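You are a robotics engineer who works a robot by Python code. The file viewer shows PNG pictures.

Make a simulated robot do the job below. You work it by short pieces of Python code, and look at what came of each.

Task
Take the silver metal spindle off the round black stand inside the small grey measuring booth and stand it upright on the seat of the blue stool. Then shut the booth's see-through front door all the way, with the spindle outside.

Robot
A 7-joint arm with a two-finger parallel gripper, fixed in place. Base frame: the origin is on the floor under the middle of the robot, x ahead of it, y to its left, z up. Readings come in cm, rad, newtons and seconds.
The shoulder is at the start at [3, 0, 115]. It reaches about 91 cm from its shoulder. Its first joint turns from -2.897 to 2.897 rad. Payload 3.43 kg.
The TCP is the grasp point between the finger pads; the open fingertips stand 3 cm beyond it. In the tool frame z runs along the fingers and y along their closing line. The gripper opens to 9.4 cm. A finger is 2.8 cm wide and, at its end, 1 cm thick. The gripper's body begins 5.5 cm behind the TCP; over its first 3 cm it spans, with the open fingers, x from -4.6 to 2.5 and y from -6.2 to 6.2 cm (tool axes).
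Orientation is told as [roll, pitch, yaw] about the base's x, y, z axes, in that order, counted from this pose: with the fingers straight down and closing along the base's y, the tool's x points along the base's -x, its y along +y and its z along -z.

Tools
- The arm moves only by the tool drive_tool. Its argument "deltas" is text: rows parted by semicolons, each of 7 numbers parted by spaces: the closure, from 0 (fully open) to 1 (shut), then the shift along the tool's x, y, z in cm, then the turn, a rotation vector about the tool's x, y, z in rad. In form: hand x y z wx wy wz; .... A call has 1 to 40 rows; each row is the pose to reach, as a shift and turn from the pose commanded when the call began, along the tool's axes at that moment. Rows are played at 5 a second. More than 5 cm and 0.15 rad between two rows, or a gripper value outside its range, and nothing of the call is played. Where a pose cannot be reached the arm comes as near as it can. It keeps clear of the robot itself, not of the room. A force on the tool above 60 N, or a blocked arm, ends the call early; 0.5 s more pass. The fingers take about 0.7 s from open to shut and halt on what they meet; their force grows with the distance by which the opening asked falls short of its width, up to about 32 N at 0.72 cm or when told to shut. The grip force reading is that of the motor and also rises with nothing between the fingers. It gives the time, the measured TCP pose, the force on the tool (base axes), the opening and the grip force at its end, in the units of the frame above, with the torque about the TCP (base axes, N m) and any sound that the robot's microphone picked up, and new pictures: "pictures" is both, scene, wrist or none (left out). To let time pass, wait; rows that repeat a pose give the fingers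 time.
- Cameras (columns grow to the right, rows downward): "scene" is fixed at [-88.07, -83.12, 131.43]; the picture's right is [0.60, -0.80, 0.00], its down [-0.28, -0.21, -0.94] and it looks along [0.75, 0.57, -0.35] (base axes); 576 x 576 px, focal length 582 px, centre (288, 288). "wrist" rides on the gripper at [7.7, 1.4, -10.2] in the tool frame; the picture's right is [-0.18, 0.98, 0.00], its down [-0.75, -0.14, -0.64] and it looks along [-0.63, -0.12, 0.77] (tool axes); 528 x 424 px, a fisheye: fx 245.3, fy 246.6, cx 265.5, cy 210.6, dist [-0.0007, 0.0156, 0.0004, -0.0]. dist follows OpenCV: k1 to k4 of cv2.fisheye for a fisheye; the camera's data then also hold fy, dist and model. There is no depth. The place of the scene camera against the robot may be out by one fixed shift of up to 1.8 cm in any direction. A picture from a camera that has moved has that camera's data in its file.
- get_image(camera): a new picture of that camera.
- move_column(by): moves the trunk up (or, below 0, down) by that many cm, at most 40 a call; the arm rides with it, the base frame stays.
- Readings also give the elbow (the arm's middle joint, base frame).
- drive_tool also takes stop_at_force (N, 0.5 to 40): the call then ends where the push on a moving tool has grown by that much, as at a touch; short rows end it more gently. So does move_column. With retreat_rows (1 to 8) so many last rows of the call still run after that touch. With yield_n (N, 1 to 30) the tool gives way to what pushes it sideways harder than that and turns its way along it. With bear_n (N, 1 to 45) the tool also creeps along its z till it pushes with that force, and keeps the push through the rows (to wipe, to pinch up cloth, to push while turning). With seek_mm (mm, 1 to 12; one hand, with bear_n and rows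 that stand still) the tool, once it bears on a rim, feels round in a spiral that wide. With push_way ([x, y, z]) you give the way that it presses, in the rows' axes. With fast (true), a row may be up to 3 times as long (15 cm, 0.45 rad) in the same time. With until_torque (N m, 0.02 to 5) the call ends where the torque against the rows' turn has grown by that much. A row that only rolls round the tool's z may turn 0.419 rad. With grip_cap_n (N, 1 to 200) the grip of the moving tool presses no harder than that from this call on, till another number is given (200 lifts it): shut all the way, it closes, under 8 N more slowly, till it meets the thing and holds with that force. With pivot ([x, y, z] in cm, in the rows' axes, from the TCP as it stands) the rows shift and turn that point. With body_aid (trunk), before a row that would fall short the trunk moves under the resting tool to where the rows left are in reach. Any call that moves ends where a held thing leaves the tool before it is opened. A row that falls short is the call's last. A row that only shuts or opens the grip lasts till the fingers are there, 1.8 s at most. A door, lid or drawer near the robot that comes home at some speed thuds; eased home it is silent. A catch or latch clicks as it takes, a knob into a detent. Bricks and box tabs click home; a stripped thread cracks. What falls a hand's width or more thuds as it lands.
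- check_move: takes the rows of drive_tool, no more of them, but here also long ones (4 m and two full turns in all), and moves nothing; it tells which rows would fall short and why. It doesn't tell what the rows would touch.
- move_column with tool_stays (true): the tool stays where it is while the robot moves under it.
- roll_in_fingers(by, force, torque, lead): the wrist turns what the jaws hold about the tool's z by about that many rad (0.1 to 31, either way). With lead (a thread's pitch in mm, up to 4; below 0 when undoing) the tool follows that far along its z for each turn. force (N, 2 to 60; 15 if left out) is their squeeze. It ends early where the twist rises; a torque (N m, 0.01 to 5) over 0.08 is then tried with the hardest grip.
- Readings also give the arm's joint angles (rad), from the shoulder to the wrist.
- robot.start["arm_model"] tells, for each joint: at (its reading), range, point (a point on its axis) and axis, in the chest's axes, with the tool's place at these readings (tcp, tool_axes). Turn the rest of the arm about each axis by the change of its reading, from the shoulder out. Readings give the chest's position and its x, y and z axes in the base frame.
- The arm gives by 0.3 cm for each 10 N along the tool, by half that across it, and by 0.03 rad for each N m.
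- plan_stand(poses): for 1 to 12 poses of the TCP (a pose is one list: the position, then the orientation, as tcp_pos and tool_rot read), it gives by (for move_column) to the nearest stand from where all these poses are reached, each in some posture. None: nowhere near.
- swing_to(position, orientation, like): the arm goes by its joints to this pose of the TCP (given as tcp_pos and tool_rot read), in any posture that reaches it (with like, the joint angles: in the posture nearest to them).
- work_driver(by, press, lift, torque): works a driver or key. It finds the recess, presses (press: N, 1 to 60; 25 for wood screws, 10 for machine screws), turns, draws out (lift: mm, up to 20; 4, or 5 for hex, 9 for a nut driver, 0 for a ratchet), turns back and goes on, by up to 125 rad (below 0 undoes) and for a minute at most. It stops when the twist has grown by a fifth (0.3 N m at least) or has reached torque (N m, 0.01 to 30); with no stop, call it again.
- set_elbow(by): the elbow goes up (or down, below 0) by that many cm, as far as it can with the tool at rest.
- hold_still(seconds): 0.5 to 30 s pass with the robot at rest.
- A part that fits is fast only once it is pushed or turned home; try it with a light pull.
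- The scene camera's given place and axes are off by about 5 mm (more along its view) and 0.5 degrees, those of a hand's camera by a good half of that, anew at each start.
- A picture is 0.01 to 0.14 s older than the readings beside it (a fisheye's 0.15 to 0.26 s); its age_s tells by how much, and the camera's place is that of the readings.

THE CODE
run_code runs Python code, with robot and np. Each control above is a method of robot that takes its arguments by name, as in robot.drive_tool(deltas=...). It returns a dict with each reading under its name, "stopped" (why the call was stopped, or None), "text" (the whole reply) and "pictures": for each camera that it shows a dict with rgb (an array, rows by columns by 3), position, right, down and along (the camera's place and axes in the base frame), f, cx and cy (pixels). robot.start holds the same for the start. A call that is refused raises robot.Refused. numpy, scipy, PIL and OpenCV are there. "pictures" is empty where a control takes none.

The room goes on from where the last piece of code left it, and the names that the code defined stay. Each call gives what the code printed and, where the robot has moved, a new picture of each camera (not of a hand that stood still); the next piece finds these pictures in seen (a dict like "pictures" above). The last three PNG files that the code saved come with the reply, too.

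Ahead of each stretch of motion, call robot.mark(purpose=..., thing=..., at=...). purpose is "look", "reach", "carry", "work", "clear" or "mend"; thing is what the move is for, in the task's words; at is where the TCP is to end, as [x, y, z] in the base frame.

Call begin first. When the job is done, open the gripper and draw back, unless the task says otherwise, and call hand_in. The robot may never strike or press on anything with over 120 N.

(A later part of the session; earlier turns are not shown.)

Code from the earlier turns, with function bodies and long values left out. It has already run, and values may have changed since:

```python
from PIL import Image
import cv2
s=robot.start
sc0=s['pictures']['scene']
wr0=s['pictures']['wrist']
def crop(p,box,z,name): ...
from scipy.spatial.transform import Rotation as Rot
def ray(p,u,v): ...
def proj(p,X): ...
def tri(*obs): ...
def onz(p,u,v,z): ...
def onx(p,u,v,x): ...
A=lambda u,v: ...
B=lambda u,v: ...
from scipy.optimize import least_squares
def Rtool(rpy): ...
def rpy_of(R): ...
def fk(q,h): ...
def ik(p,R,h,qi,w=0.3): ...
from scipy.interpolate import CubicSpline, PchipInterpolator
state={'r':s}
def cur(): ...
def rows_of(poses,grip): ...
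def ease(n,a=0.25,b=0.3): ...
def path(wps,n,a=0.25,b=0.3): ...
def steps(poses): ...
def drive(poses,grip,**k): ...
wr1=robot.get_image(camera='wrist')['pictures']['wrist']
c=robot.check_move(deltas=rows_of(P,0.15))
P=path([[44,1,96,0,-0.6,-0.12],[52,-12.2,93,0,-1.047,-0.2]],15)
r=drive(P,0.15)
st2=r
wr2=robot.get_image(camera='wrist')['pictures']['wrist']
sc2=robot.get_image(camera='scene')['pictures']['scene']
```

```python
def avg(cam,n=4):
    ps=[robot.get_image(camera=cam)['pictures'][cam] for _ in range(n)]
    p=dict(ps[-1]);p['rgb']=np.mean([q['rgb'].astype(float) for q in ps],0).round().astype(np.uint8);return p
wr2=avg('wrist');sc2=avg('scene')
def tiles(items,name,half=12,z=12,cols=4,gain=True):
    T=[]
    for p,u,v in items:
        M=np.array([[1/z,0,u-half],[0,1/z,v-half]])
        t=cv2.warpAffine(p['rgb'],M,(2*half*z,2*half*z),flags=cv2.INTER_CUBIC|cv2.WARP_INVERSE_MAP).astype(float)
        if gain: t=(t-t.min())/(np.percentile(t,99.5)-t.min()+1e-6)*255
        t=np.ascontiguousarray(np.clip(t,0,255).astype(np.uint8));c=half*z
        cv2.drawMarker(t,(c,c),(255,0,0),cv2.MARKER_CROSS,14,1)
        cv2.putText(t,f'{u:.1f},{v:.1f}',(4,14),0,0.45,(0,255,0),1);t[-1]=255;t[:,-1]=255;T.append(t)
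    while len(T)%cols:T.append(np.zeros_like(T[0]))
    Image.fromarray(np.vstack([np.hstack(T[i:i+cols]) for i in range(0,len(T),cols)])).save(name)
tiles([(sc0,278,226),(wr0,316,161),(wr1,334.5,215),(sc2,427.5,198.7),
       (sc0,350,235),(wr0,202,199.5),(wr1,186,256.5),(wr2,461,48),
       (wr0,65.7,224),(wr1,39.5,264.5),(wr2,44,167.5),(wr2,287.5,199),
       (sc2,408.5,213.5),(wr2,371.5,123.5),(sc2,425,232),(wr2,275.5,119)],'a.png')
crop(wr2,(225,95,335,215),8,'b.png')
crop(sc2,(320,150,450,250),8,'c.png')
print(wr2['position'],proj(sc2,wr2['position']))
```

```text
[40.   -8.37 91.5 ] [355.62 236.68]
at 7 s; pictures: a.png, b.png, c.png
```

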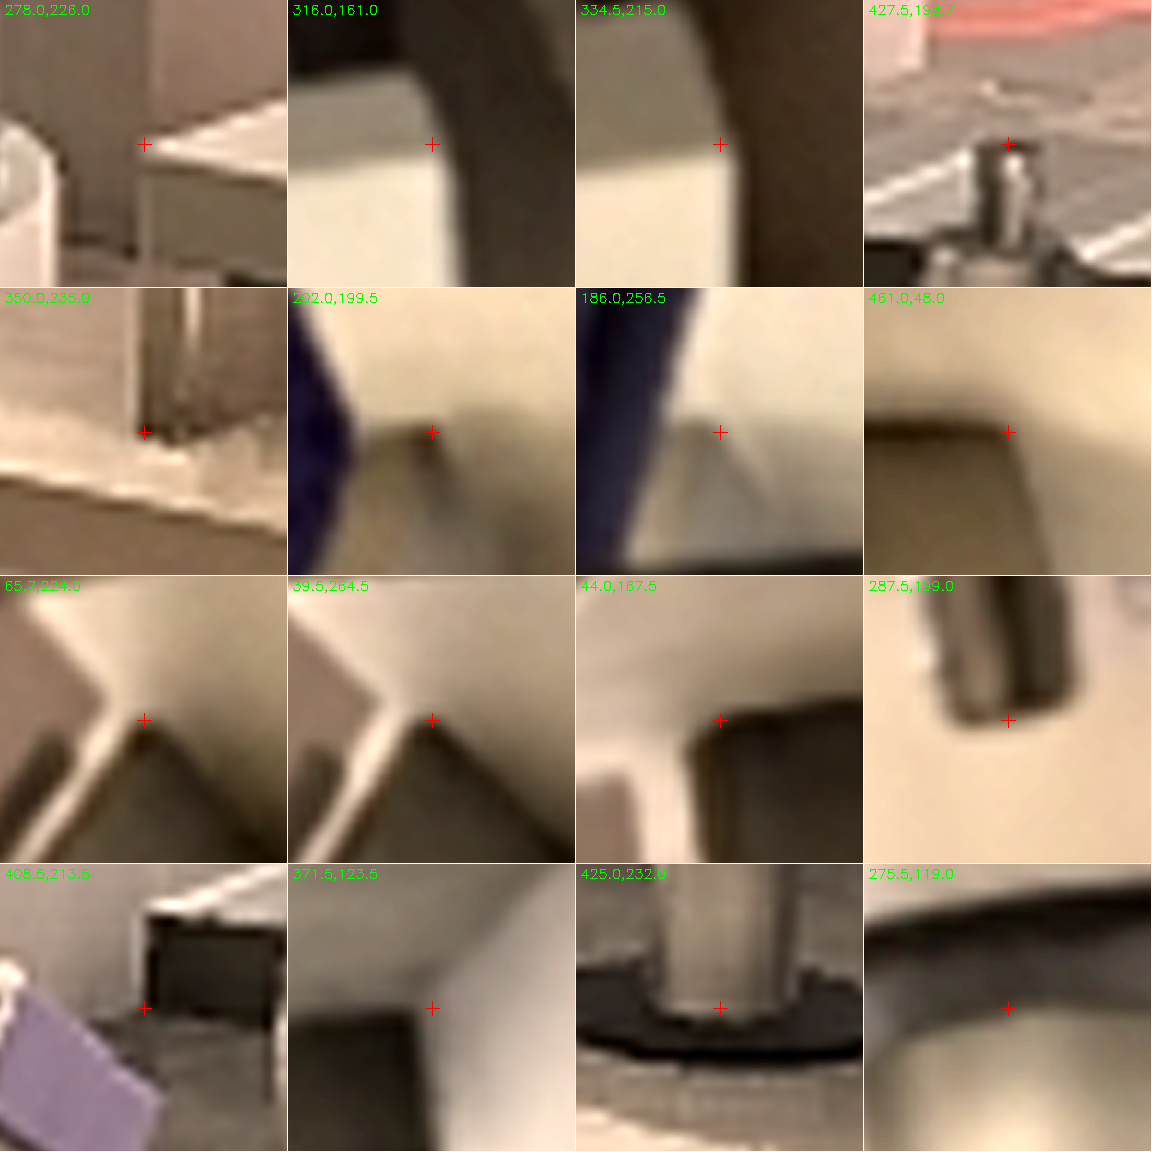

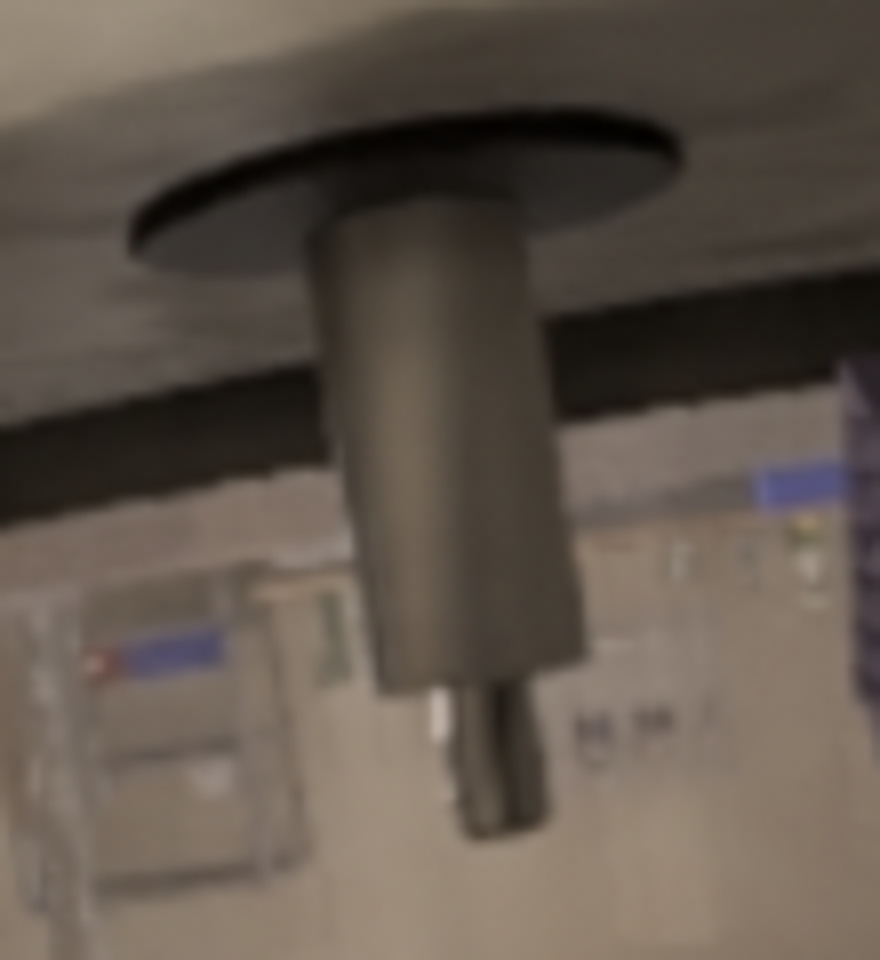

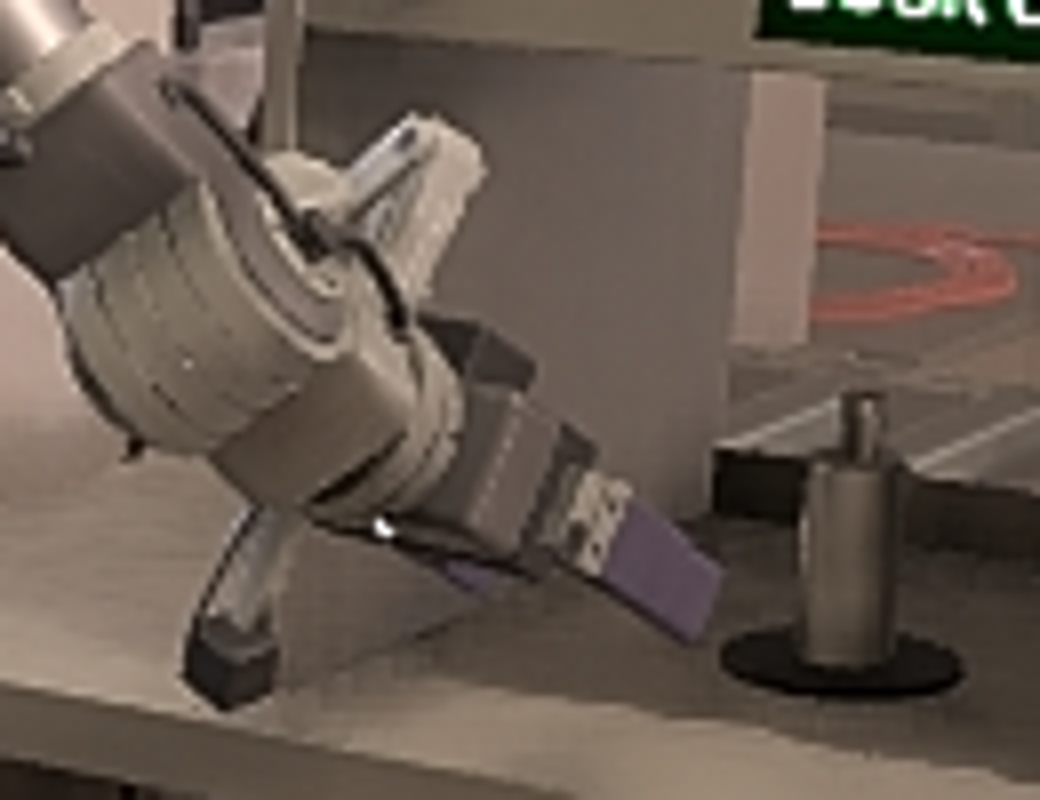

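```python
OBS={
'tab':[(sc0,277.7,226.4),(wr0,317.2,161.3),(wr1,335.7,215.7)],
'bL':[(sc0,349.4,235.2),(wr0,202.3,198.8),(wr1,186.2,255.8),(wr2,461,47.6)],
'bR':[(wr0,66,224),(wr1,39.5,264),(wr2,44.8,167.2)],
'back':[(sc0,408.5,213.8),(wr2,370,123.7)],
'back2':[(sc0,408.5,205.6),(wr2,371.7,137)],
'sptop':[(sc0,427.3,199),(wr2,287.9,198.4)],
'spbot':[(sc0,425.3,231.6),(wr2,276.4,122.6)],
'dTL':[(sc0,414.8,138.8),(wr0,384/5-.5,129.5+981/5)],
'dBL':[(sc0,414,154.3),(wr0,420/5-.5,129.5+880/5)],
'dTR':[(sc0,475.5,143.5),(wr0,163/5-.5,129.5+934/5)],
'dBR':[(sc0,474,159.8),(wr0,200/5-.5,129.5+856/5)],
'stool1':[(wr0,367,69),(wr1,386,78)],
}
def toolpt(r,v): return np.array(r['tcp_pos'])+Rtool(r['tool_rot'])@np.array(v)
KN=[(toolpt(s,[0,-5.7,3]),277.5,147.5),(toolpt(st2,[0,-5,3]),408.3,225.6)]
def adj(p,x):
    q=dict(p);M=np.array([p['right'],p['down'],p['along']]).T
    e=x[6:12] if p.get('model')=='fisheye' else x[:6]
    q['position']=p['position']+M@e[:3];M=M@Rot.from_rotvec(e[3:]).as_matrix()
    q['right'],q['down'],q['along']=M.T;return q
def bundle(extra=None):
    names=list(OBS)
    def f(x):
        X=dict(zip(names,x[12:].reshape(-1,3)));o=[]
        for n in names:
            for p,u,v in OBS[n]: o+=list((proj(adj(p,x),X[n])-[u,v])/(1.0 if 'model' in p else 0.6))
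        for Xk,u,v in KN:o+=list((proj(adj(sc0,x),Xk)-[u,v])/0.8)
        o+=list(x[:3]/1.3)+list(x[3:6]/0.008)+list(x[6:9]/0.25)+list(x[9:12]/0.005)
        o+=[(X[n][2]-X['tab'][2])/0.05 for n in('bL','bR','back')]
        o+=list((X['sptop'][:2]-X['spbot'][:2])/0.05)
        if extra:o+=extra(X,x)
        return np.array(o)
    x0=np.r_[np.zeros(12),np.concatenate([tri(*OBS[n])[0] for n in names])]
    r=least_squares(f,x0);sd=np.sqrt(np.diag(np.linalg.inv(r.jac.T@r.jac)))
    print('cost',r.cost,'max',abs(r.fun).max());print(r.x[:3],np.degrees(r.x[3:6]),r.x[6:9],np.degrees(r.x[9:12]))
    X=dict(zip(names,r.x[12:].reshape(-1,3)))
    for i,n in enumerate(names):print(n,X[n],sd[12+3*i:15+3*i])
    return r.x[:12],X
cal,X=bundle()
S=adj(sc2,cal);W=adj(wr2,cal)
C=lambda u,v:(319.5+u/8,149.5+v/8)
def ontool_y(p,u,v,r,y):
    o,d=ray(p,u,v);R=Rtool(r['tool_rot']);o2=R.T@(o-r['tcp_pos']);d2=R.T@d;t=(y-o2[1])/d2[1];return o2+t*d2,o+t*d
print('cam lowest',ontool_y(S,*C(228,712),st2,0.3),'cam mid',ontool_y(S,*C(230,660),st2,1.5))
print('bracket',ontool_y(S,*C(425,112),st2,0),ontool_y(S,*C(485,160),st2,-1.5))
print('lintel',onx(S,357.5,153.8,X['bL'][0]),onx(S,512.8,167,X['bL'][0]))
print('shoulder',onx(W,224.5+382/8,94.5+695/8,X['sptop'][0]-.4),onx(W,224.5+588/8,94.5+660/8,X['sptop'][0]+.4))
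```

```text
cost 7.923308721168156 max 1.2465310600530444
[ 0.83  0.47 -0.44] [-0.47  0.06 -0.05] [-0.14  0.06  0.27] [ 0.01  0.32 -0.04]
tab [50.78 24.9  85.07] [0.19 0.23 0.16]
bL [55.12  1.31 85.08] [0.18 0.2  0.16]
bR [ 55.23 -43.23  85.07] [0.32 0.64 0.17]
back [90.9  -0.21 85.07] [0.9  0.36 0.17]
back2 [90.1  -0.4  87.96] [1.1  0.41 0.28]
sptop [ 71.05 -15.19  95.53] [0.35 0.2  0.18]
spbot [ 71.06 -15.19  85.67] [0.35 0.2  0.2 ]
dTL [ 54.98 -17.22 114.18] [0.25 0.23 0.17]
dBL [ 54.88 -17.38 110.25] [0.25 0.23 0.17]
dTR [ 55.06 -33.23 114.13] [0.29 0.26 0.19]
dBR [ 55.03 -33.33 110.24] [0.29 0.25 0.19]
stool1 [41.96 51.82 41.55] [1.06 2.34 5.18]
cam lowest (array([ 10.05,   0.3 , -11.89]), array([37.12, -9.03, 90.04])) cam mid (array([  8.31,   1.5 , -11.38]), array([38.65, -8.11, 91.29]))
bracket (array([ -9.83,   0.  , -14.34]), array([ 44.8 , -10.86, 108.46])) (array([ -9.2 ,  -1.5 , -12.48]), array([ 45.77, -12.58, 106.98]))
lintel [ 55.12  -0.24 108.91] [ 55.12 -42.78 109.33]
shoulder [ 70.65 -16.81  93.12] [ 71.45 -13.55  93.06]
at 7 s; pictures: none, as the robot has not moved
```

```python
pit=-np.radians(64)
g=np.array([71.05,-15.2,90.8]);dirh=np.array([np.cos(-.2),np.sin(-.2),0])
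pre=g-6*dirh+[0,0,0.3]
P=path([[58,-12.8,91.4,0,pit,-0.2],[*pre,0,pit,-0.2]],10)
print(pre,steps(P),robot.check_move(deltas=rows_of(P,0.15))['text'])
for p,R in P: print(p,'bracket',p+R@[-9.83,0,-14.34],'cam',p+R@[10.05,0.3,-11.9])
robot.mark(purpose='reach',thing='silver metal spindle',at=[float(x) for x in g])
st3=drive(P,0.15)
wr3=avg('wrist');sc3=avg('scene')
crop(wr3,(200,70,340,240),6,'a.png');crop(sc3,(290,90,490,290),5,'b.png')
```

```text
[ 65.17 -14.01  91.1 ] (np.float64(1.683667167292969), 0.02376464384097866) every row is in reach
[ 52.58 -12.32  92.6 ] bracket [ 45.14 -10.85 108.24] cam [37.62 -9.05 89.76]
[ 53.83 -12.4   92.22] bracket [ 46.05 -10.85 107.68] cam [38.94 -9.12 89.03]
[ 55.4  -12.53  91.81] bracket [ 47.26 -10.89 107.08] cam [40.59 -9.24 88.26]
[ 56.99 -12.69  91.51] bracket [ 48.62 -11.   106.66] cam [42.24 -9.4  87.74]
[ 58.6  -12.87  91.36] bracket [ 50.19 -11.17 106.48] cam [43.86 -9.58 87.54]
[ 60.24 -13.1   91.25] bracket [ 51.83 -11.39 106.37] cam [45.5  -9.8  87.44]
[ 61.9  -13.37  91.17] bracket [ 53.49 -11.67 106.29] cam [ 47.16 -10.08  87.35]
[ 63.52 -13.67  91.12] bracket [ 55.11 -11.97 106.24] cam [ 48.78 -10.38  87.3 ]
[ 64.73 -13.92  91.1 ] bracket [ 56.32 -12.21 106.22] cam [ 49.99 -10.62  87.29]
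[ 65.17 -14.01  91.1 ] bracket [ 56.76 -12.3  106.22] cam [ 50.43 -10.71  87.28]
t: 9.4
tcp_pos: [64.77, -14.0, 91.39]
tool_rot: [0.006, -1.117, -0.212]
contact_force: [-0.6, 0.6, 1.2]
wrist_torque: [0.0, 0.02, 0.0]
opening: 8.0
grasp_force: 0.1
joint angles: [-0.459, 0.871, -0.913, 1.97, -0.452, -0.726, 0.941]
elbow: [30.44, 10.25, 122.03]
joints allow a turn about the tool's z of: [5.236, -5.236]
trunk travel left (down, up): [-0.9, 58.1]
chest position: [-0.05, 0.02, 99.99]
chest axes: [[1.0, 0.0, -0.0003], [0.0, 1.0, 0.0], [0.0003, 0.0, 1.0]]
at 9 s; pictures: scene, wrist, a.png, b.png
```

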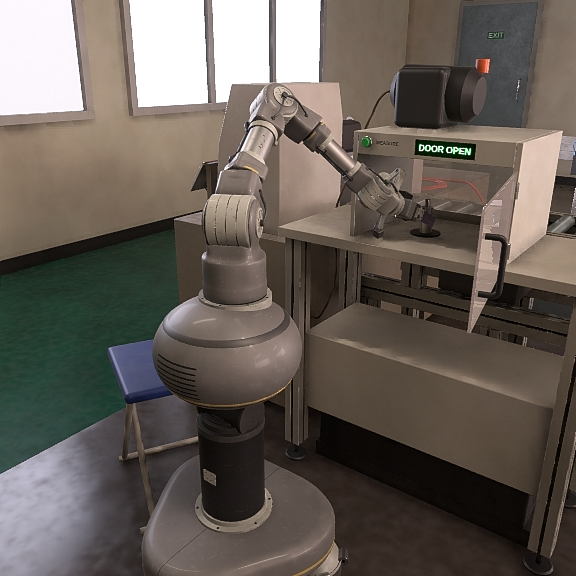

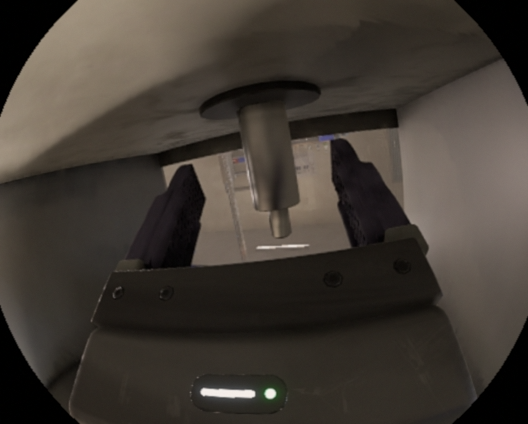

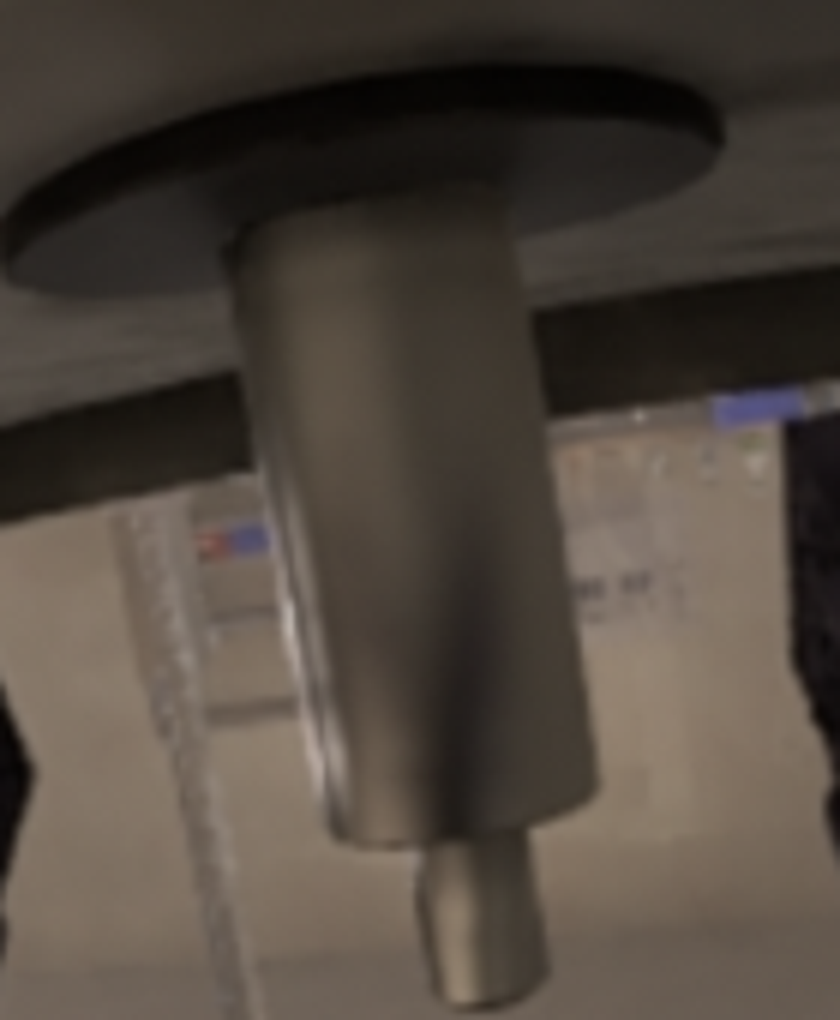

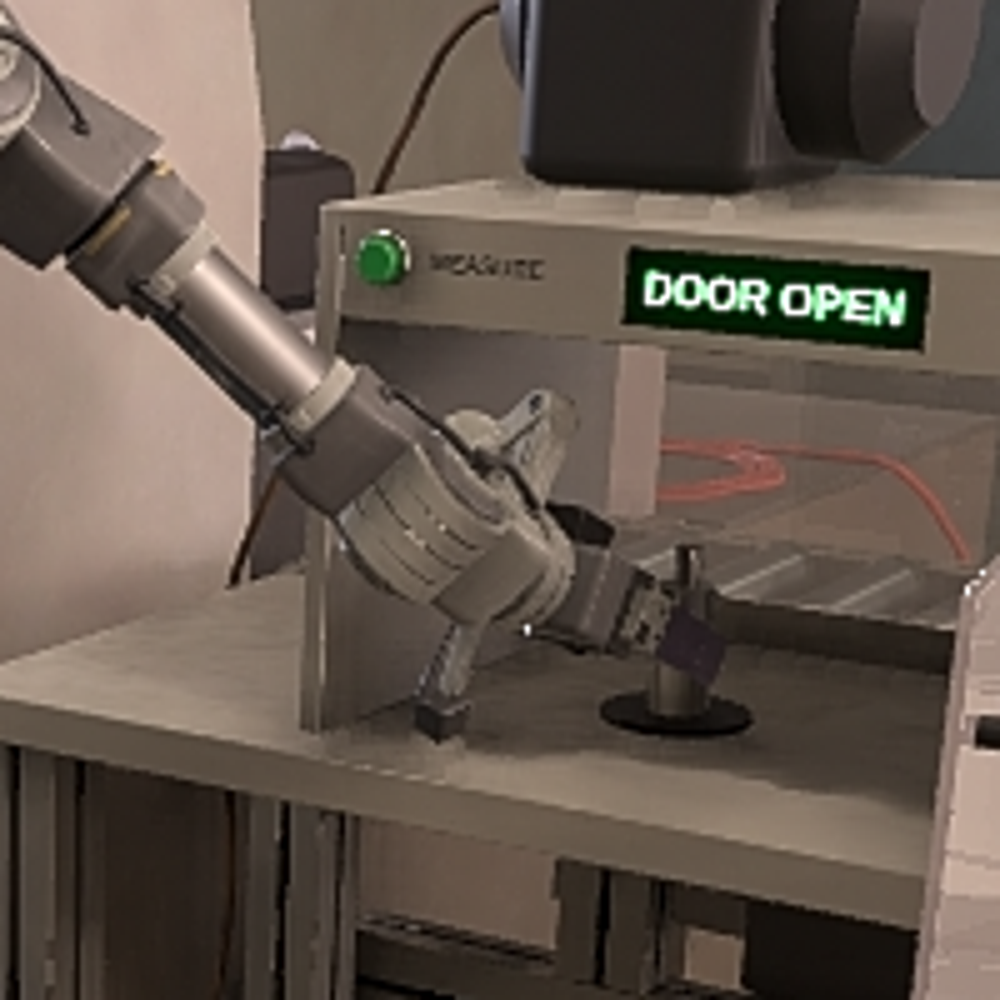

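```python
D=lambda u,v:(199.5+u/6,69.5+v/6)
OBS['sptop'].append((wr3,*D(492,985)))
OBS['spbot'].append((wr3,*D(368,228)))
OBS['spsh']=[(wr2,224.5+485/8,94.5+677/8),(wr3,*D(464,812))]
OBS['back2'].append((wr3,398,126.5))
ex=lambda X,x:list((X['spsh'][:2]-X['spbot'][:2])/0.05)
cal,X=bundle(ex)
W=adj(wr3,cal)
im=cv2.resize(np.clip(wr3['rgb']*1.8,0,255).astype(np.uint8),None,fx=3,fy=3,interpolation=cv2.INTER_CUBIC)
for sy in(-1,1):
    for v in([1.4,4*sy,3],[-1.4,4*sy,3],[1.4,5*sy,3],[0,4*sy,0]):
        for Wc,col in((W,(255,0,0)),(wr3,(0,255,0))):
            u=proj(Wc,toolpt(st3,v));cv2.circle(im,tuple(int(k) for k in (u+.5)*3),2,col,-1)
Image.fromarray(im[200:850,330:1330]).save('a.png')
a=ray(W,*D(278,600))[1];b=ray(W,*D(572,560))[1];print('dia',np.arccos(a@b)*np.linalg.norm((X['spbot']-W['position'])[:2]))
```

```text
cost 9.055093351104299 max 1.2313183828895262
[ 0.67  0.32 -0.45] [-0.52  0.11 -0.02] [-0.12  0.06  0.3 ] [-0.01  0.27 -0.06]
tab [50.77 24.87 85.08] [0.19 0.23 0.16]
bL [55.14  1.28 85.08] [0.18 0.2  0.16]
bR [ 55.26 -43.32  85.07] [0.31 0.63 0.17]
back [90.84 -0.28 85.08] [0.87 0.35 0.17]
back2 [90.41 -0.38 87.82] [0.99 0.36 0.22]
sptop [ 70.94 -15.24  95.53] [0.27 0.19 0.17]
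spbot [ 70.94 -15.25  85.7 ] [0.27 0.18 0.17]
dTL [ 54.99 -17.23 114.19] [0.24 0.23 0.17]
dBL [ 54.88 -17.39 110.26] [0.25 0.22 0.17]
dTR [ 55.06 -33.23 114.15] [0.28 0.25 0.19]
dBR [ 55.03 -33.33 110.26] [0.29 0.25 0.19]
stool1 [41.97 51.68 41.63] [1.06 2.32 5.17]
spsh [ 70.94 -15.25  93.14] [0.28 0.19 0.17]
dia 3.69220825210133
at 9 s; pictures: a.png
```

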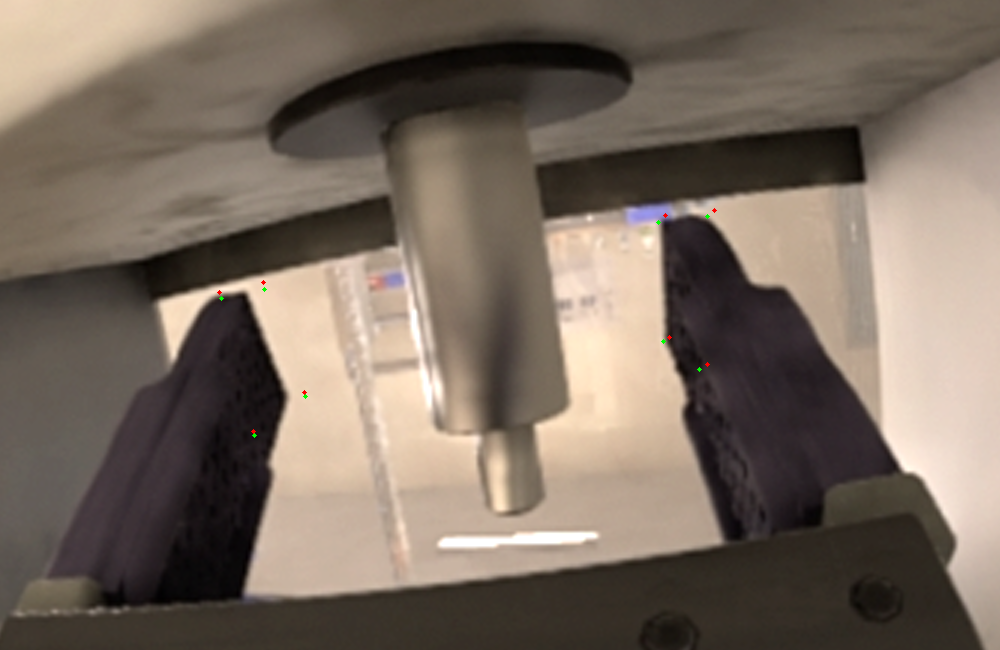

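```python
g=np.array([70.98,-15.1,90.8])
robot.mark(purpose='reach',thing='silver metal spindle',at=[float(x) for x in g])
P=path([[*g,0,pit,-0.21]],7)
r=drive(P,[0.15,0.15,0.2,0.25,0.3,0.35,0.35])
if r['stopped'] is None and np.linalg.norm(r['contact_force'])<4 and np.linalg.norm(np.array(r['tcp_pos'])-g)<0.6:
    r=robot.drive_tool(deltas='1 0 0 0 0 0 0',grip_cap_n=40);state['r']=r;print(r['text'])
st4=r
wr4=avg('wrist');sc4=avg('scene')
crop(np.clip(wr4['rgb']*1.6,0,255).astype(np.uint8),(100,20,430,320),3,'a.png');crop(sc4,(290,90,490,290),5,'b.png')
```

```text
t: 11.4
tcp_pos: [71.15, -15.23, 90.65]
tool_rot: [0.0, -1.115, -0.205]
contact_force: [-0.3, 0.2, 0.2]
wrist_torque: [-0.01, -0.01, 0.01]
opening: 6.06
grasp_force: 0.1
joint angles: [-0.344, 0.949, -0.826, 1.723, -0.501, -0.602, 1.009]
elbow: [33.16, 7.87, 118.97]
joints allow a turn about the tool's z of: [5.411, -5.411]
trunk travel left (down, up): [-0.9, 58.1]
chest position: [-0.05, 0.02, 99.99]
chest axes: [[1.0, 0.0, -0.0003], [0.0, 1.0, 0.0], [0.0003, 0.0, 1.0]]
t: 13.1
tcp_pos: [71.12, -14.94, 90.79]
tool_rot: [-0.011, -1.123, -0.195]
contact_force: [0.6, 0.0, 0.5]
mean force: [-0.05, 0.03, -0.03]
wrist_torque: [-0.02, -0.02, 0.0]
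opening: 3.92
grasp_force: 31.6
joint angles: [-0.349, 0.951, -0.831, 1.724, -0.49, -0.606, 1.0]
elbow: [33.23, 7.96, 118.88]
joints allow a turn about the tool's z of: [5.411, -5.411]
trunk travel left (down, up): [-0.9, 58.1]
chest position: [-0.04, 0.02, 99.99]
chest axes: [[1.0, 0.0, -0.0004], [0.0, 1.0, 0.0], [0.0004, 0.0, 1.0]]
at 13 s; pictures: scene, wrist, a.png, b.png
```

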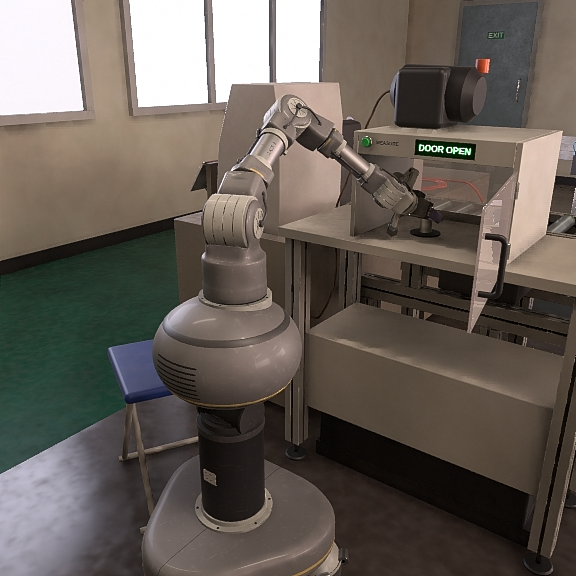

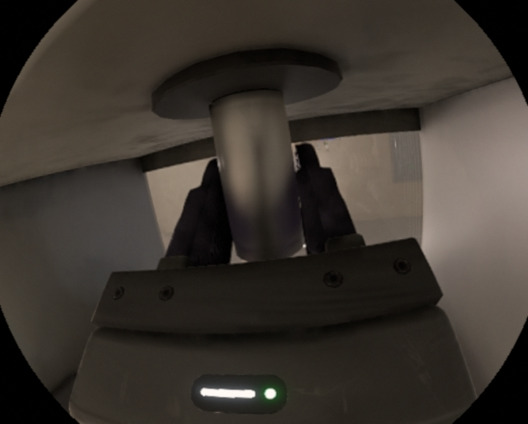

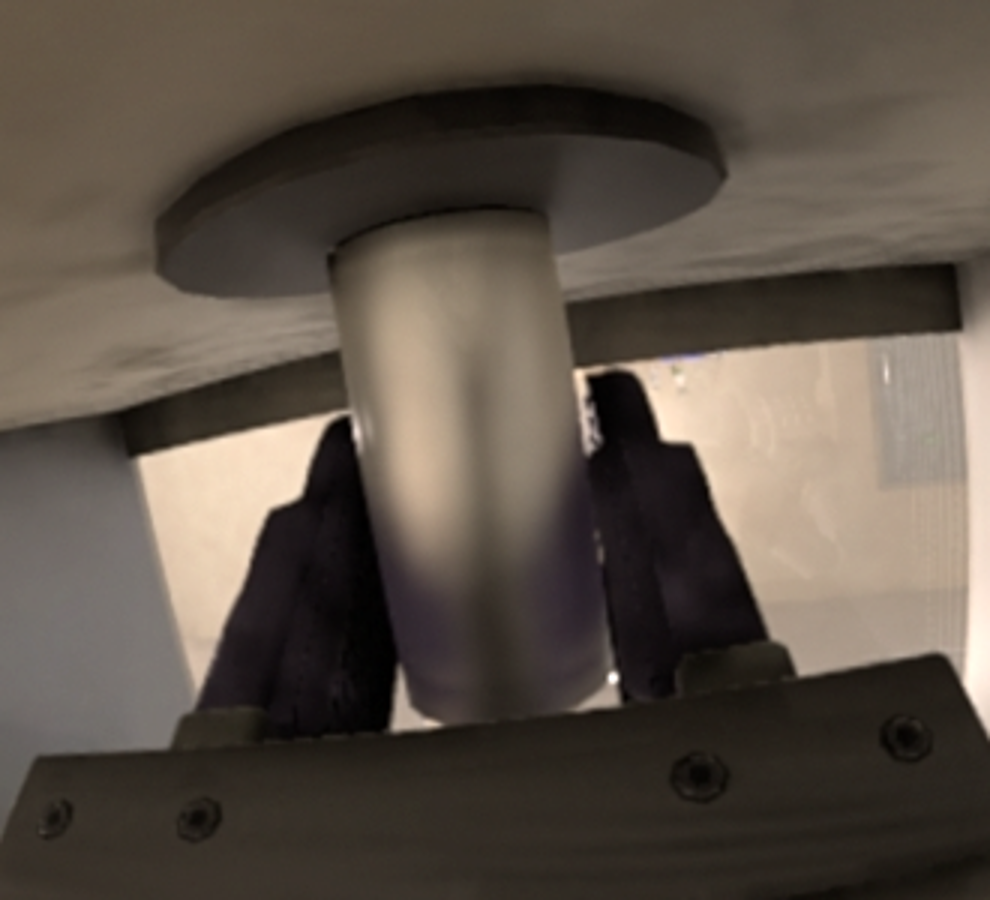

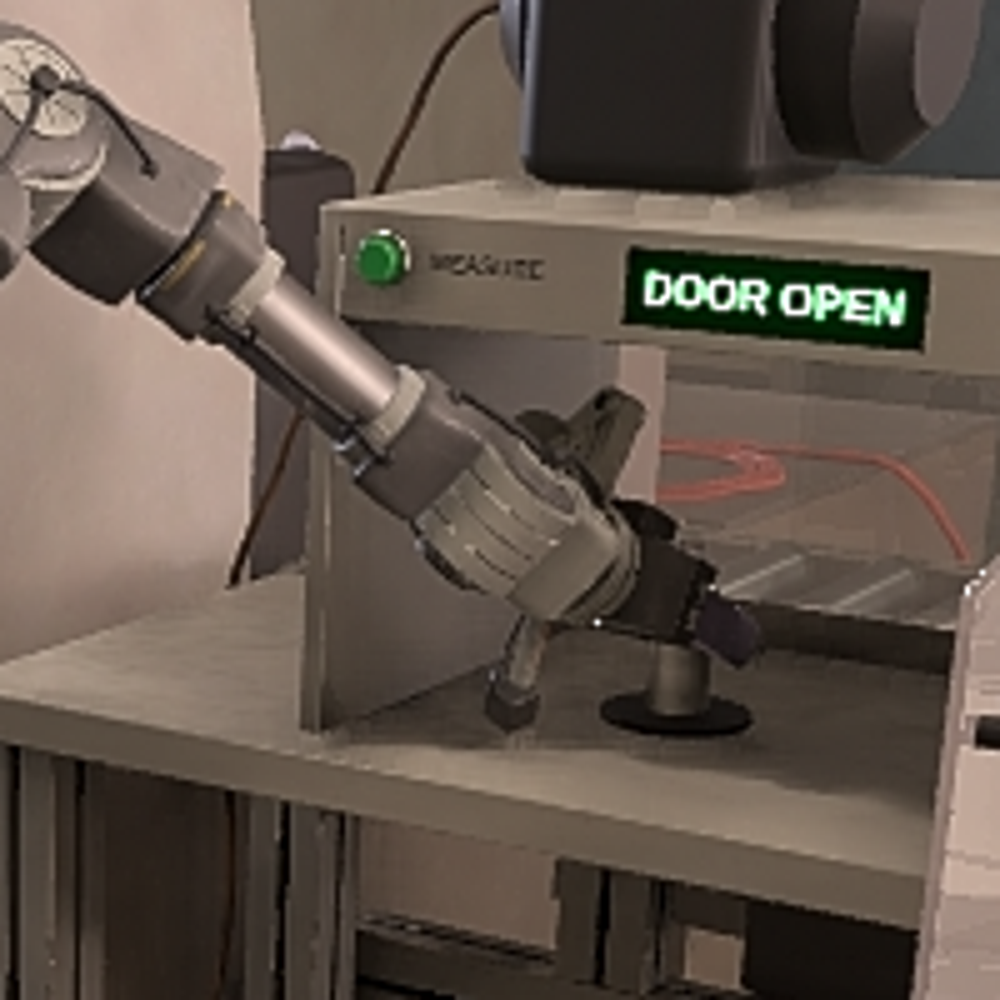

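```python
S=adj(sc4,cal);W0=adj(wr0,cal);W1=adj(wr1,cal)
print('cab',tri((W0,502,180.5),(W1,527,208)),onz(W0,415.5,111.5,0),onz(W0,311.5,120,0))
for z in (42,43,44,45,46,47):
    a,b,c,d=onz(S,*B(112,190),z),onz(S,*B(185,385),z),onz(W1,271,30,z),onz(W1,386,77,z)
    print(z,a[:2],b[:2],c[:2],d[:2],'sides',np.array([np.linalg.norm(a-b),np.linalg.norm(b-c),np.linalg.norm(c-d),np.linalg.norm(d-a)]),'diag',np.array([np.linalg.norm(a-c),np.linalg.norm(b-d)]),(a+b+c+d)/4)
print('edge dir',onz(S,*B(505,310),45)-onz(S,*B(185,385),45),onz(S,*B(375,141),45)-onz(S,*B(118,188),45))
q=np.array([0,0.5,0,2.566,0,0,0]);pts=fk(q,100)[2];print('min dist',np.linalg.norm(pts[5]-pts[1]))
print('bulb',onx(S,152,345,-9),onx(S,302,345,9))
```

```text
cab (array([ 74.82, 100.01,  70.28]), array([0.24, 0.24])) [73.93 98.88  0.  ] [73.99 36.04  0.  ]
42 [17.4  72.36] [ 0.95 41.91] [26.17 21.14] [41.69 51.46] sides [34.61 32.67 34.06 32.05] diag [51.97 41.84] [21.55 46.72 42.  ]
43 [16.21 70.61] [-0.05 40.5 ] [26.2  21.11] [41.48 50.98] sides [34.22 32.63 33.55 32.  ] diag [50.49 42.83] [20.96 45.8  43.  ]
44 [15.03 68.86] [-1.05 39.09] [26.22 21.08] [41.28 50.5 ] sides [33.83 32.68 33.05 32.03] diag [49.07 43.84] [20.37 44.88 44.  ]
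45 [13.85 67.11] [-2.04 37.68] [26.25 21.06] [41.08 50.02] sides [33.44 32.82 32.54 32.14] diag [47.69 44.85] [19.78 43.97 45.  ]
46 [12.67 65.36] [-3.04 36.27] [26.28 21.03] [40.88 49.55] sides [33.06 33.04 32.04 32.33] diag [46.37 45.88] [19.2  43.05 46.  ]
47 [11.49 63.61] [-4.04 34.86] [26.3 21. ] [40.67 49.07] sides [32.67 33.36 31.53 32.6 ] diag [45.11 46.91] [18.61 42.13 47.  ]
edge dir [ 21.16 -10.43   0.  ] [ 19.01 -10.15   0.  ]
min dist 27.20487083119875
bulb [-9.   15.63 70.32] [  9.   -14.83  72.32]
at 13 s; pictures: none, as the robot has not moved
```

```python
robot.mark(purpose='carry',thing='silver metal spindle',at=[20,45,51.2])
gr=np.array(st4['tool_rot'])
P=path([[71.05,-14.95,92.2,*gr]],3)
st5=drive(P,1)
wr5=avg('wrist',2)
WP=[[60,-12.6,92.3,gr[0],-1.12,-0.15],[51,-8,92.5,gr[0],-1.06,0.0],[48,2,92.5,gr[0],-1.0,0.2],[46,16,92,gr[0],-1.0,0.45],[38,32,86,gr[0],-1.05,0.8],[26,42.5,70,gr[0],-1.1,1.05],[20,45,55.5,gr[0],gr[1],1.15]]
P=path(WP,40,0.22,0.25)
print(steps(P),robot.check_move(deltas=rows_of(P,1))['text'])
for p,R in P[:26]: print(p,'tip',(p+R@[-1.4,0,3]).round(1),'brk',(p+R@[-9.83,0,-14.34]).round(1),np.linalg.norm(p-20.5*R[:,2]-[3,0,100]).round(1))
crop(np.clip(wr5['rgb']*1.6,0,255).astype(np.uint8),(100,20,430,320),3,'a.png')
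```

```text
t: 14.2
tcp_pos: [71.11, -15.13, 92.3]
tool_rot: [-0.011, -1.122, -0.195]
contact_force: [-0.6, -0.1, -1.7]
wrist_torque: [0.01, 0.0, -0.02]
opening: 3.92
grasp_force: 31.9
joint angles: [-0.358, 0.922, -0.843, 1.726, -0.531, -0.588, 1.028]
elbow: [32.21, 8.32, 120.18]
joints allow a turn about the tool's z of: [5.411, -5.411]
trunk travel left (down, up): [-0.9, 58.1]
chest position: [-0.03, 0.02, 99.96]
chest axes: [[1.0, 0.0, -0.0005], [0.0, 1.0, 0.0], [0.0005, 0.0, 1.0]]
(np.float64(3.4107156620316323), 0.06208671215697555) every row is in reach
[ 70.8  -15.09  92.3 ] tip [ 74.  -15.8  92.3] brk [ 62.3 -13.3 107.4] 51.0
[ 69.9  -14.98  92.3 ] tip [ 73.1 -15.6  92.3] brk [ 61.4 -13.2 107.4] 50.1
[ 68.44 -14.75  92.3 ] tip [ 71.7 -15.4  92.3] brk [ 60.  -12.9 107.4] 48.6
[ 66.5  -14.37  92.3 ] tip [ 69.7 -15.   92.3] brk [ 58.  -12.6 107.4] 46.7
[ 64.19 -13.83  92.3 ] tip [ 67.4 -14.4  92.3] brk [ 55.7 -12.2 107.4] 44.3
[ 61.61 -13.11  92.3 ] tip [ 64.9 -13.7  92.3] brk [ 53.1 -11.6 107.4] 41.6
[ 58.84 -12.22  92.31] tip [ 62.1 -12.7  92.3] brk [ 50.3 -10.9 107.4] 38.8
[ 55.72 -11.06  92.37] tip [ 59.  -11.4  92.3] brk [ 47.4 -10.1 107.6] 35.7
[52.83 -9.62 92.46] tip [56.1 -9.8 92.3] brk [ 44.8  -9.1 107.9] 33.0
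[50.92 -7.88 92.5 ] tip [54.2 -7.9 92.3] brk [ 43.2  -7.7 108.1] 31.1
[49.8 -5.5 92.5] tip [53.1 -5.3 92.2] brk [ 42.4  -5.8 108.3] 30.0
[48.94 -2.52 92.5 ] tip [52.2 -2.2 92.1] brk [ 42.   -3.2 108.4] 29.1
[48.27  0.62 92.5 ] tip [51.5  1.2 92.1] brk [ 41.6  -0.4 108.5] 28.5
[47.72  3.59 92.49] tip [50.9  4.3 92. ] brk [ 41.1   2.2 108.5] 28.1
[47.3   6.63 92.44] tip [50.5  7.5 92. ] brk [ 40.8   4.9 108.5] 28.0
[46.96  9.71 92.33] tip [50.1 10.8 91.9] brk [ 40.5   7.6 108.4] 28.1
[46.58 12.74 92.19] tip [49.6 14.  91.8] brk [ 40.3  10.3 108.2] 28.5
[46.08 15.63 92.02] tip [49.1 17.  91.6] brk [ 39.9  12.9 108. ] 28.8
[45.33 18.42 91.71] tip [48.2 20.  91.3] brk [ 39.3  15.3 107.7] 29.1
[44.29 21.21 91.08] tip [47.1 22.9 90.7] brk [ 38.4  17.7 107. ] 29.2
[43.03 23.95 90.19] tip [45.7 25.8 89.8] brk [ 37.2  20.  106.1] 29.3
[41.61 26.57 89.1 ] tip [44.2 28.6 88.7] brk [ 35.9  22.2 104.9] 29.4
[40.12 29.   87.87] tip [42.6 31.2 87.5] brk [ 34.5  24.2 103.6] 29.5
[38.62 31.17 86.56] tip [41.  33.5 86.3] brk [ 33.2  26.  102.3] 29.8
[37.13 33.08 85.17] tip [39.4 35.5 84.9] brk [ 31.8  27.6 100.8] 30.1
[35.49 34.92 83.42] tip [37.7 37.4 83.2] brk [30.4 29.1 99. ] 30.5
at 14 s; pictures: scene, wrist, a.png
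```

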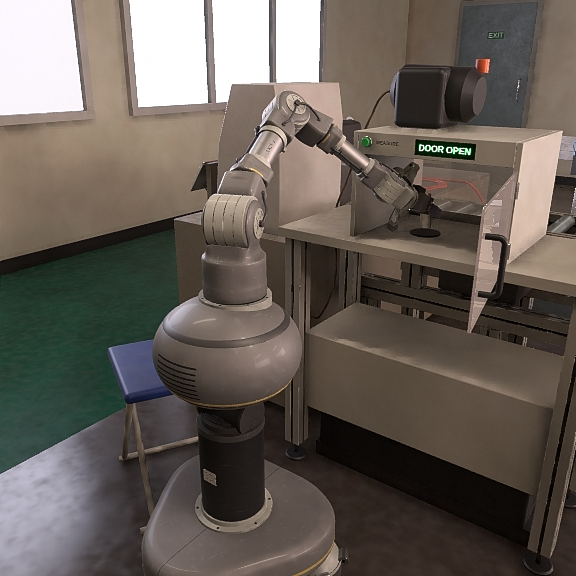

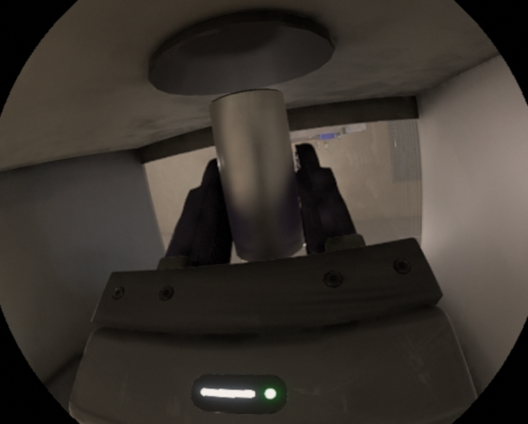

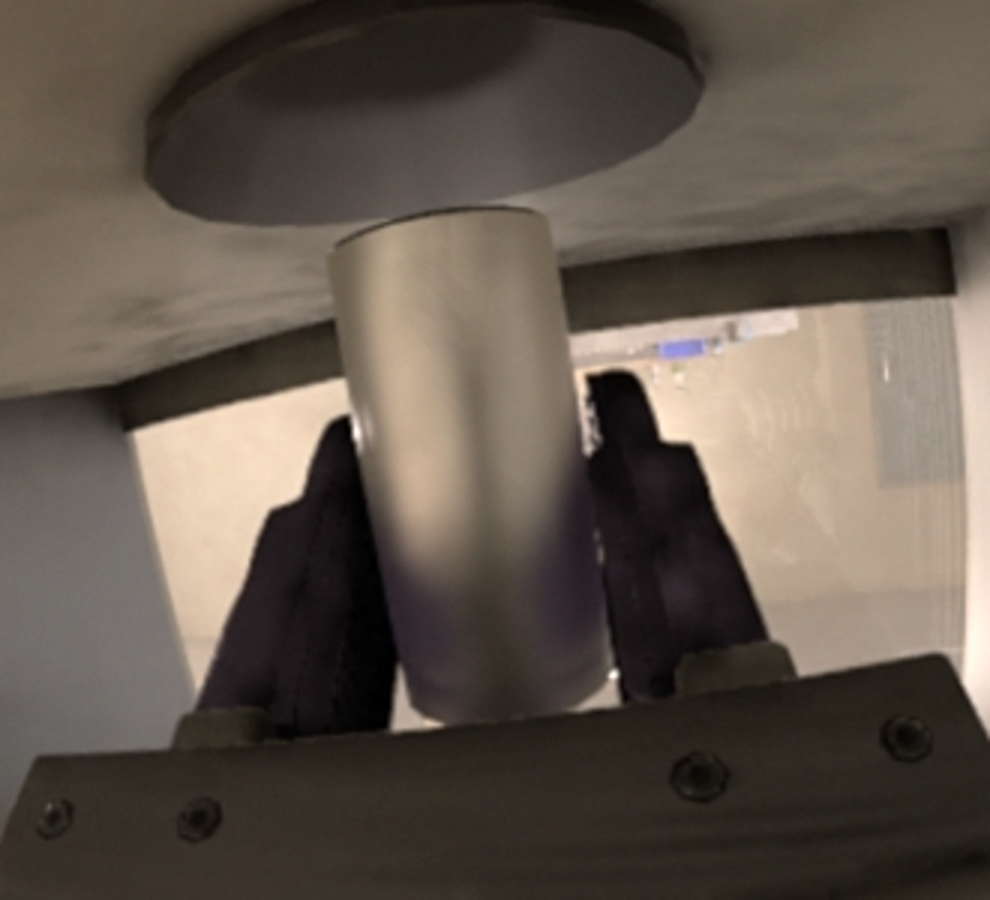

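```python
WP[0][2]=92.0;WP[1][2]=92.1;WP[-1][2]=55
P=path(WP,40,0.22,0.25)
c=robot.check_move(deltas=rows_of(P,1));print(c['text'])
assert 'every row' in c['text']
robot.mark(purpose='carry',thing='silver metal spindle',at=[20,45,51.2])
st6=drive(P,1)
wr6=avg('wrist');sc6=avg('scene')
crop(wr6,(0,0,528,424),2,'a.png');crop(sc6,(70,170,320,420),4,'b.png')
```

```text
every row is in reach
t: 22.6
tcp_pos: [20.06, 45.23, 55.22]
tool_rot: [-0.002, -1.126, 1.14]
contact_force: [0.5, 1.0, -2.1]
wrist_torque: [0.0, -0.01, 0.0]
opening: 3.92
grasp_force: 32.3
joint angles: [-1.595, 1.588, -0.274, 1.908, 0.283, -1.36, 0.4]
elbow: [3.22, 36.6, 95.9]
joints allow a turn about the tool's z of: [4.189, -4.189]
trunk travel left (down, up): [-0.9, 58.1]
chest position: [0.05, -0.04, 99.9]
chest axes: [[1.0, 0.0, -0.0001], [0.0, 1.0, -0.0003], [0.0001, 0.0003, 1.0]]
at 23 s; pictures: scene, wrist, a.png, b.png
```

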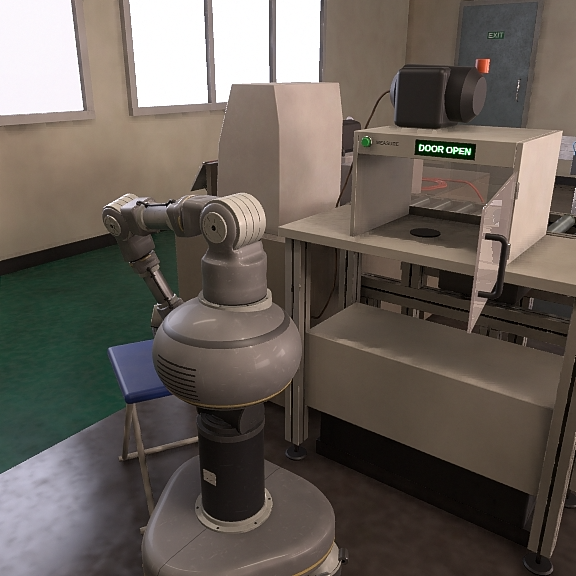

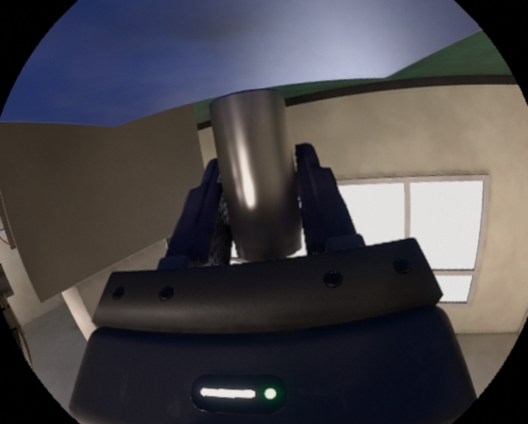

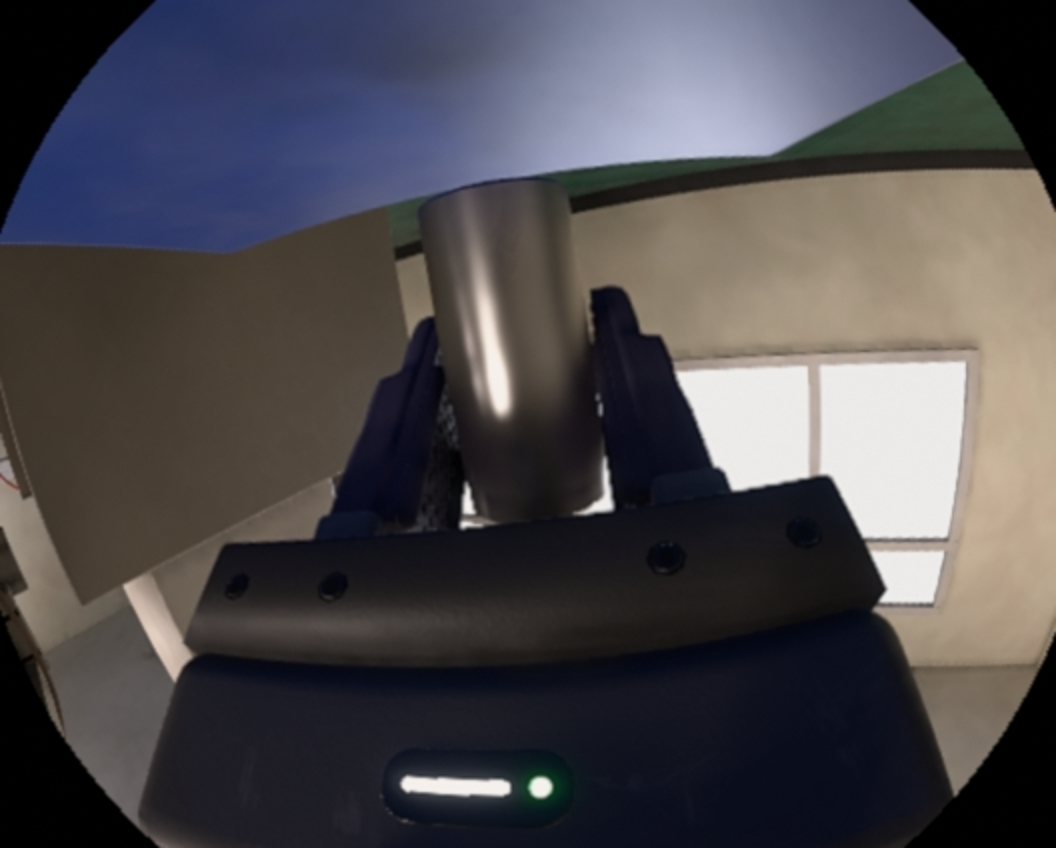

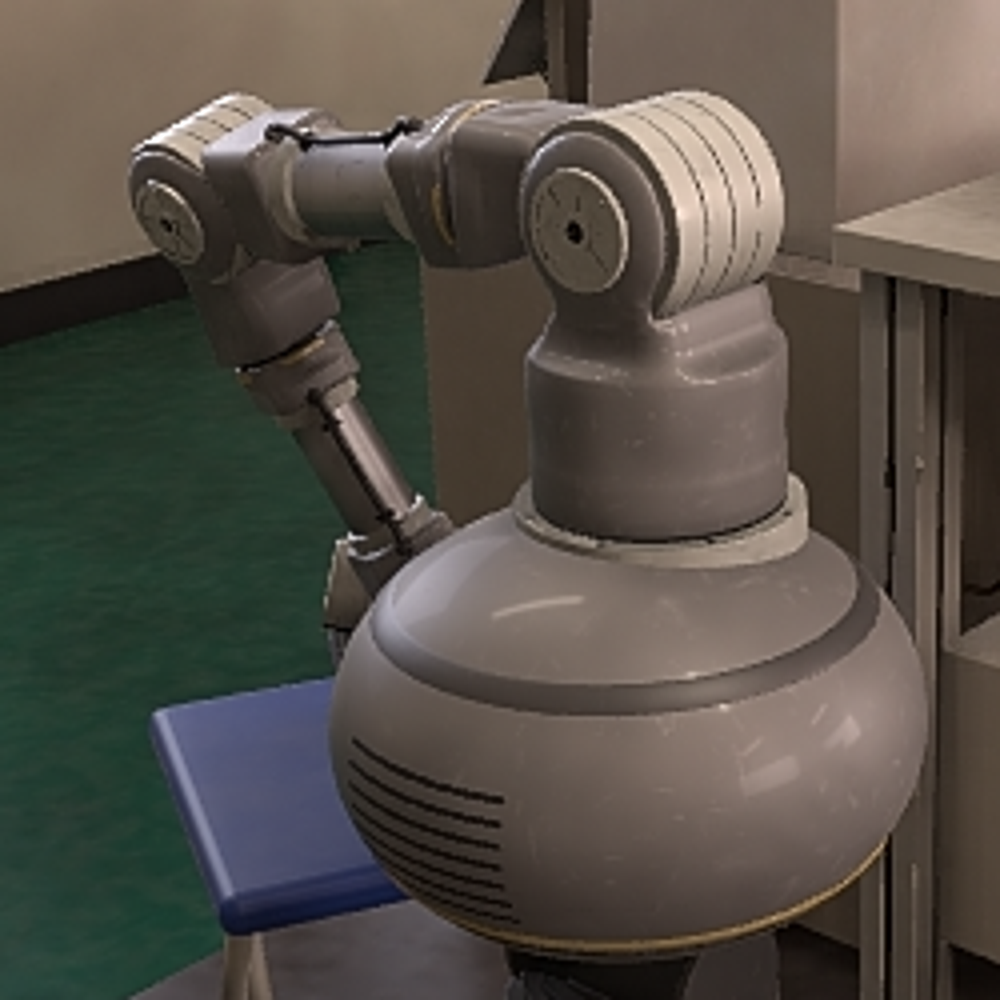

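```python
W6=adj(wr6,cal)
print(tri((W6,113.5,126.3),(W1,384,75),(W0,365.5,66.5)))
print(tri((W6,386,77),(S,108.8,347.2)))
print('spindle bottom',st6['tcp_pos'][2]-(90.79-85.7))
```

```text
(array([40.29, 48.83, 46.43]), array([0.48, 0.09, 0.53]))
(array([13.33, 65.88, 45.69]), array([0., 0.]))
spindle bottom 50.129999999999995
at 23 s; pictures: none, as the robot has not moved
```

```python
p0,Rc=cur()
dz=np.cumsum([0.4,0.5,0.5,0.5,0.5,0.4,0.3,0.25,0.2]+[0.12]*14)
P=[(p0-[0,0,d],Rc) for d in dz]
robot.mark(purpose='carry',thing='silver metal spindle',at=[20.06,45.2,51.1])
st7=drive(P,1,stop_at_force=2.5)
wr7=avg('wrist',2)
crop(wr7,(100,20,430,320),3,'a.png')
```

```text
t: 25.7
tcp_pos: [19.99, 45.41, 51.42]
tool_rot: [-0.002, -1.126, 1.138]
contact_force: [-1.3, 0.1, -2.1]
wrist_torque: [0.0, 0.06, -0.02]
opening: 3.92
grasp_force: 31.9
joint angles: [-1.574, 1.679, -0.253, 1.794, 0.298, -1.346, 0.375]
elbow: [3.94, 35.61, 91.99]
joints allow a turn about the tool's z of: [4.014, -4.189]
trunk travel left (down, up): [-0.8, 58.2]
chest position: [0.05, -0.04, 99.9]
chest axes: [[1.0, -0.0001, -0.0001], [0.0001, 1.0, -0.0004], [0.0001, 0.0004, 1.0]]
stopped in row 13: the force on the tool changed by as much as was asked; the commanded pose now lies on the row's line, as far along as the tool got
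at 26 s; pictures: scene, wrist, a.png
```

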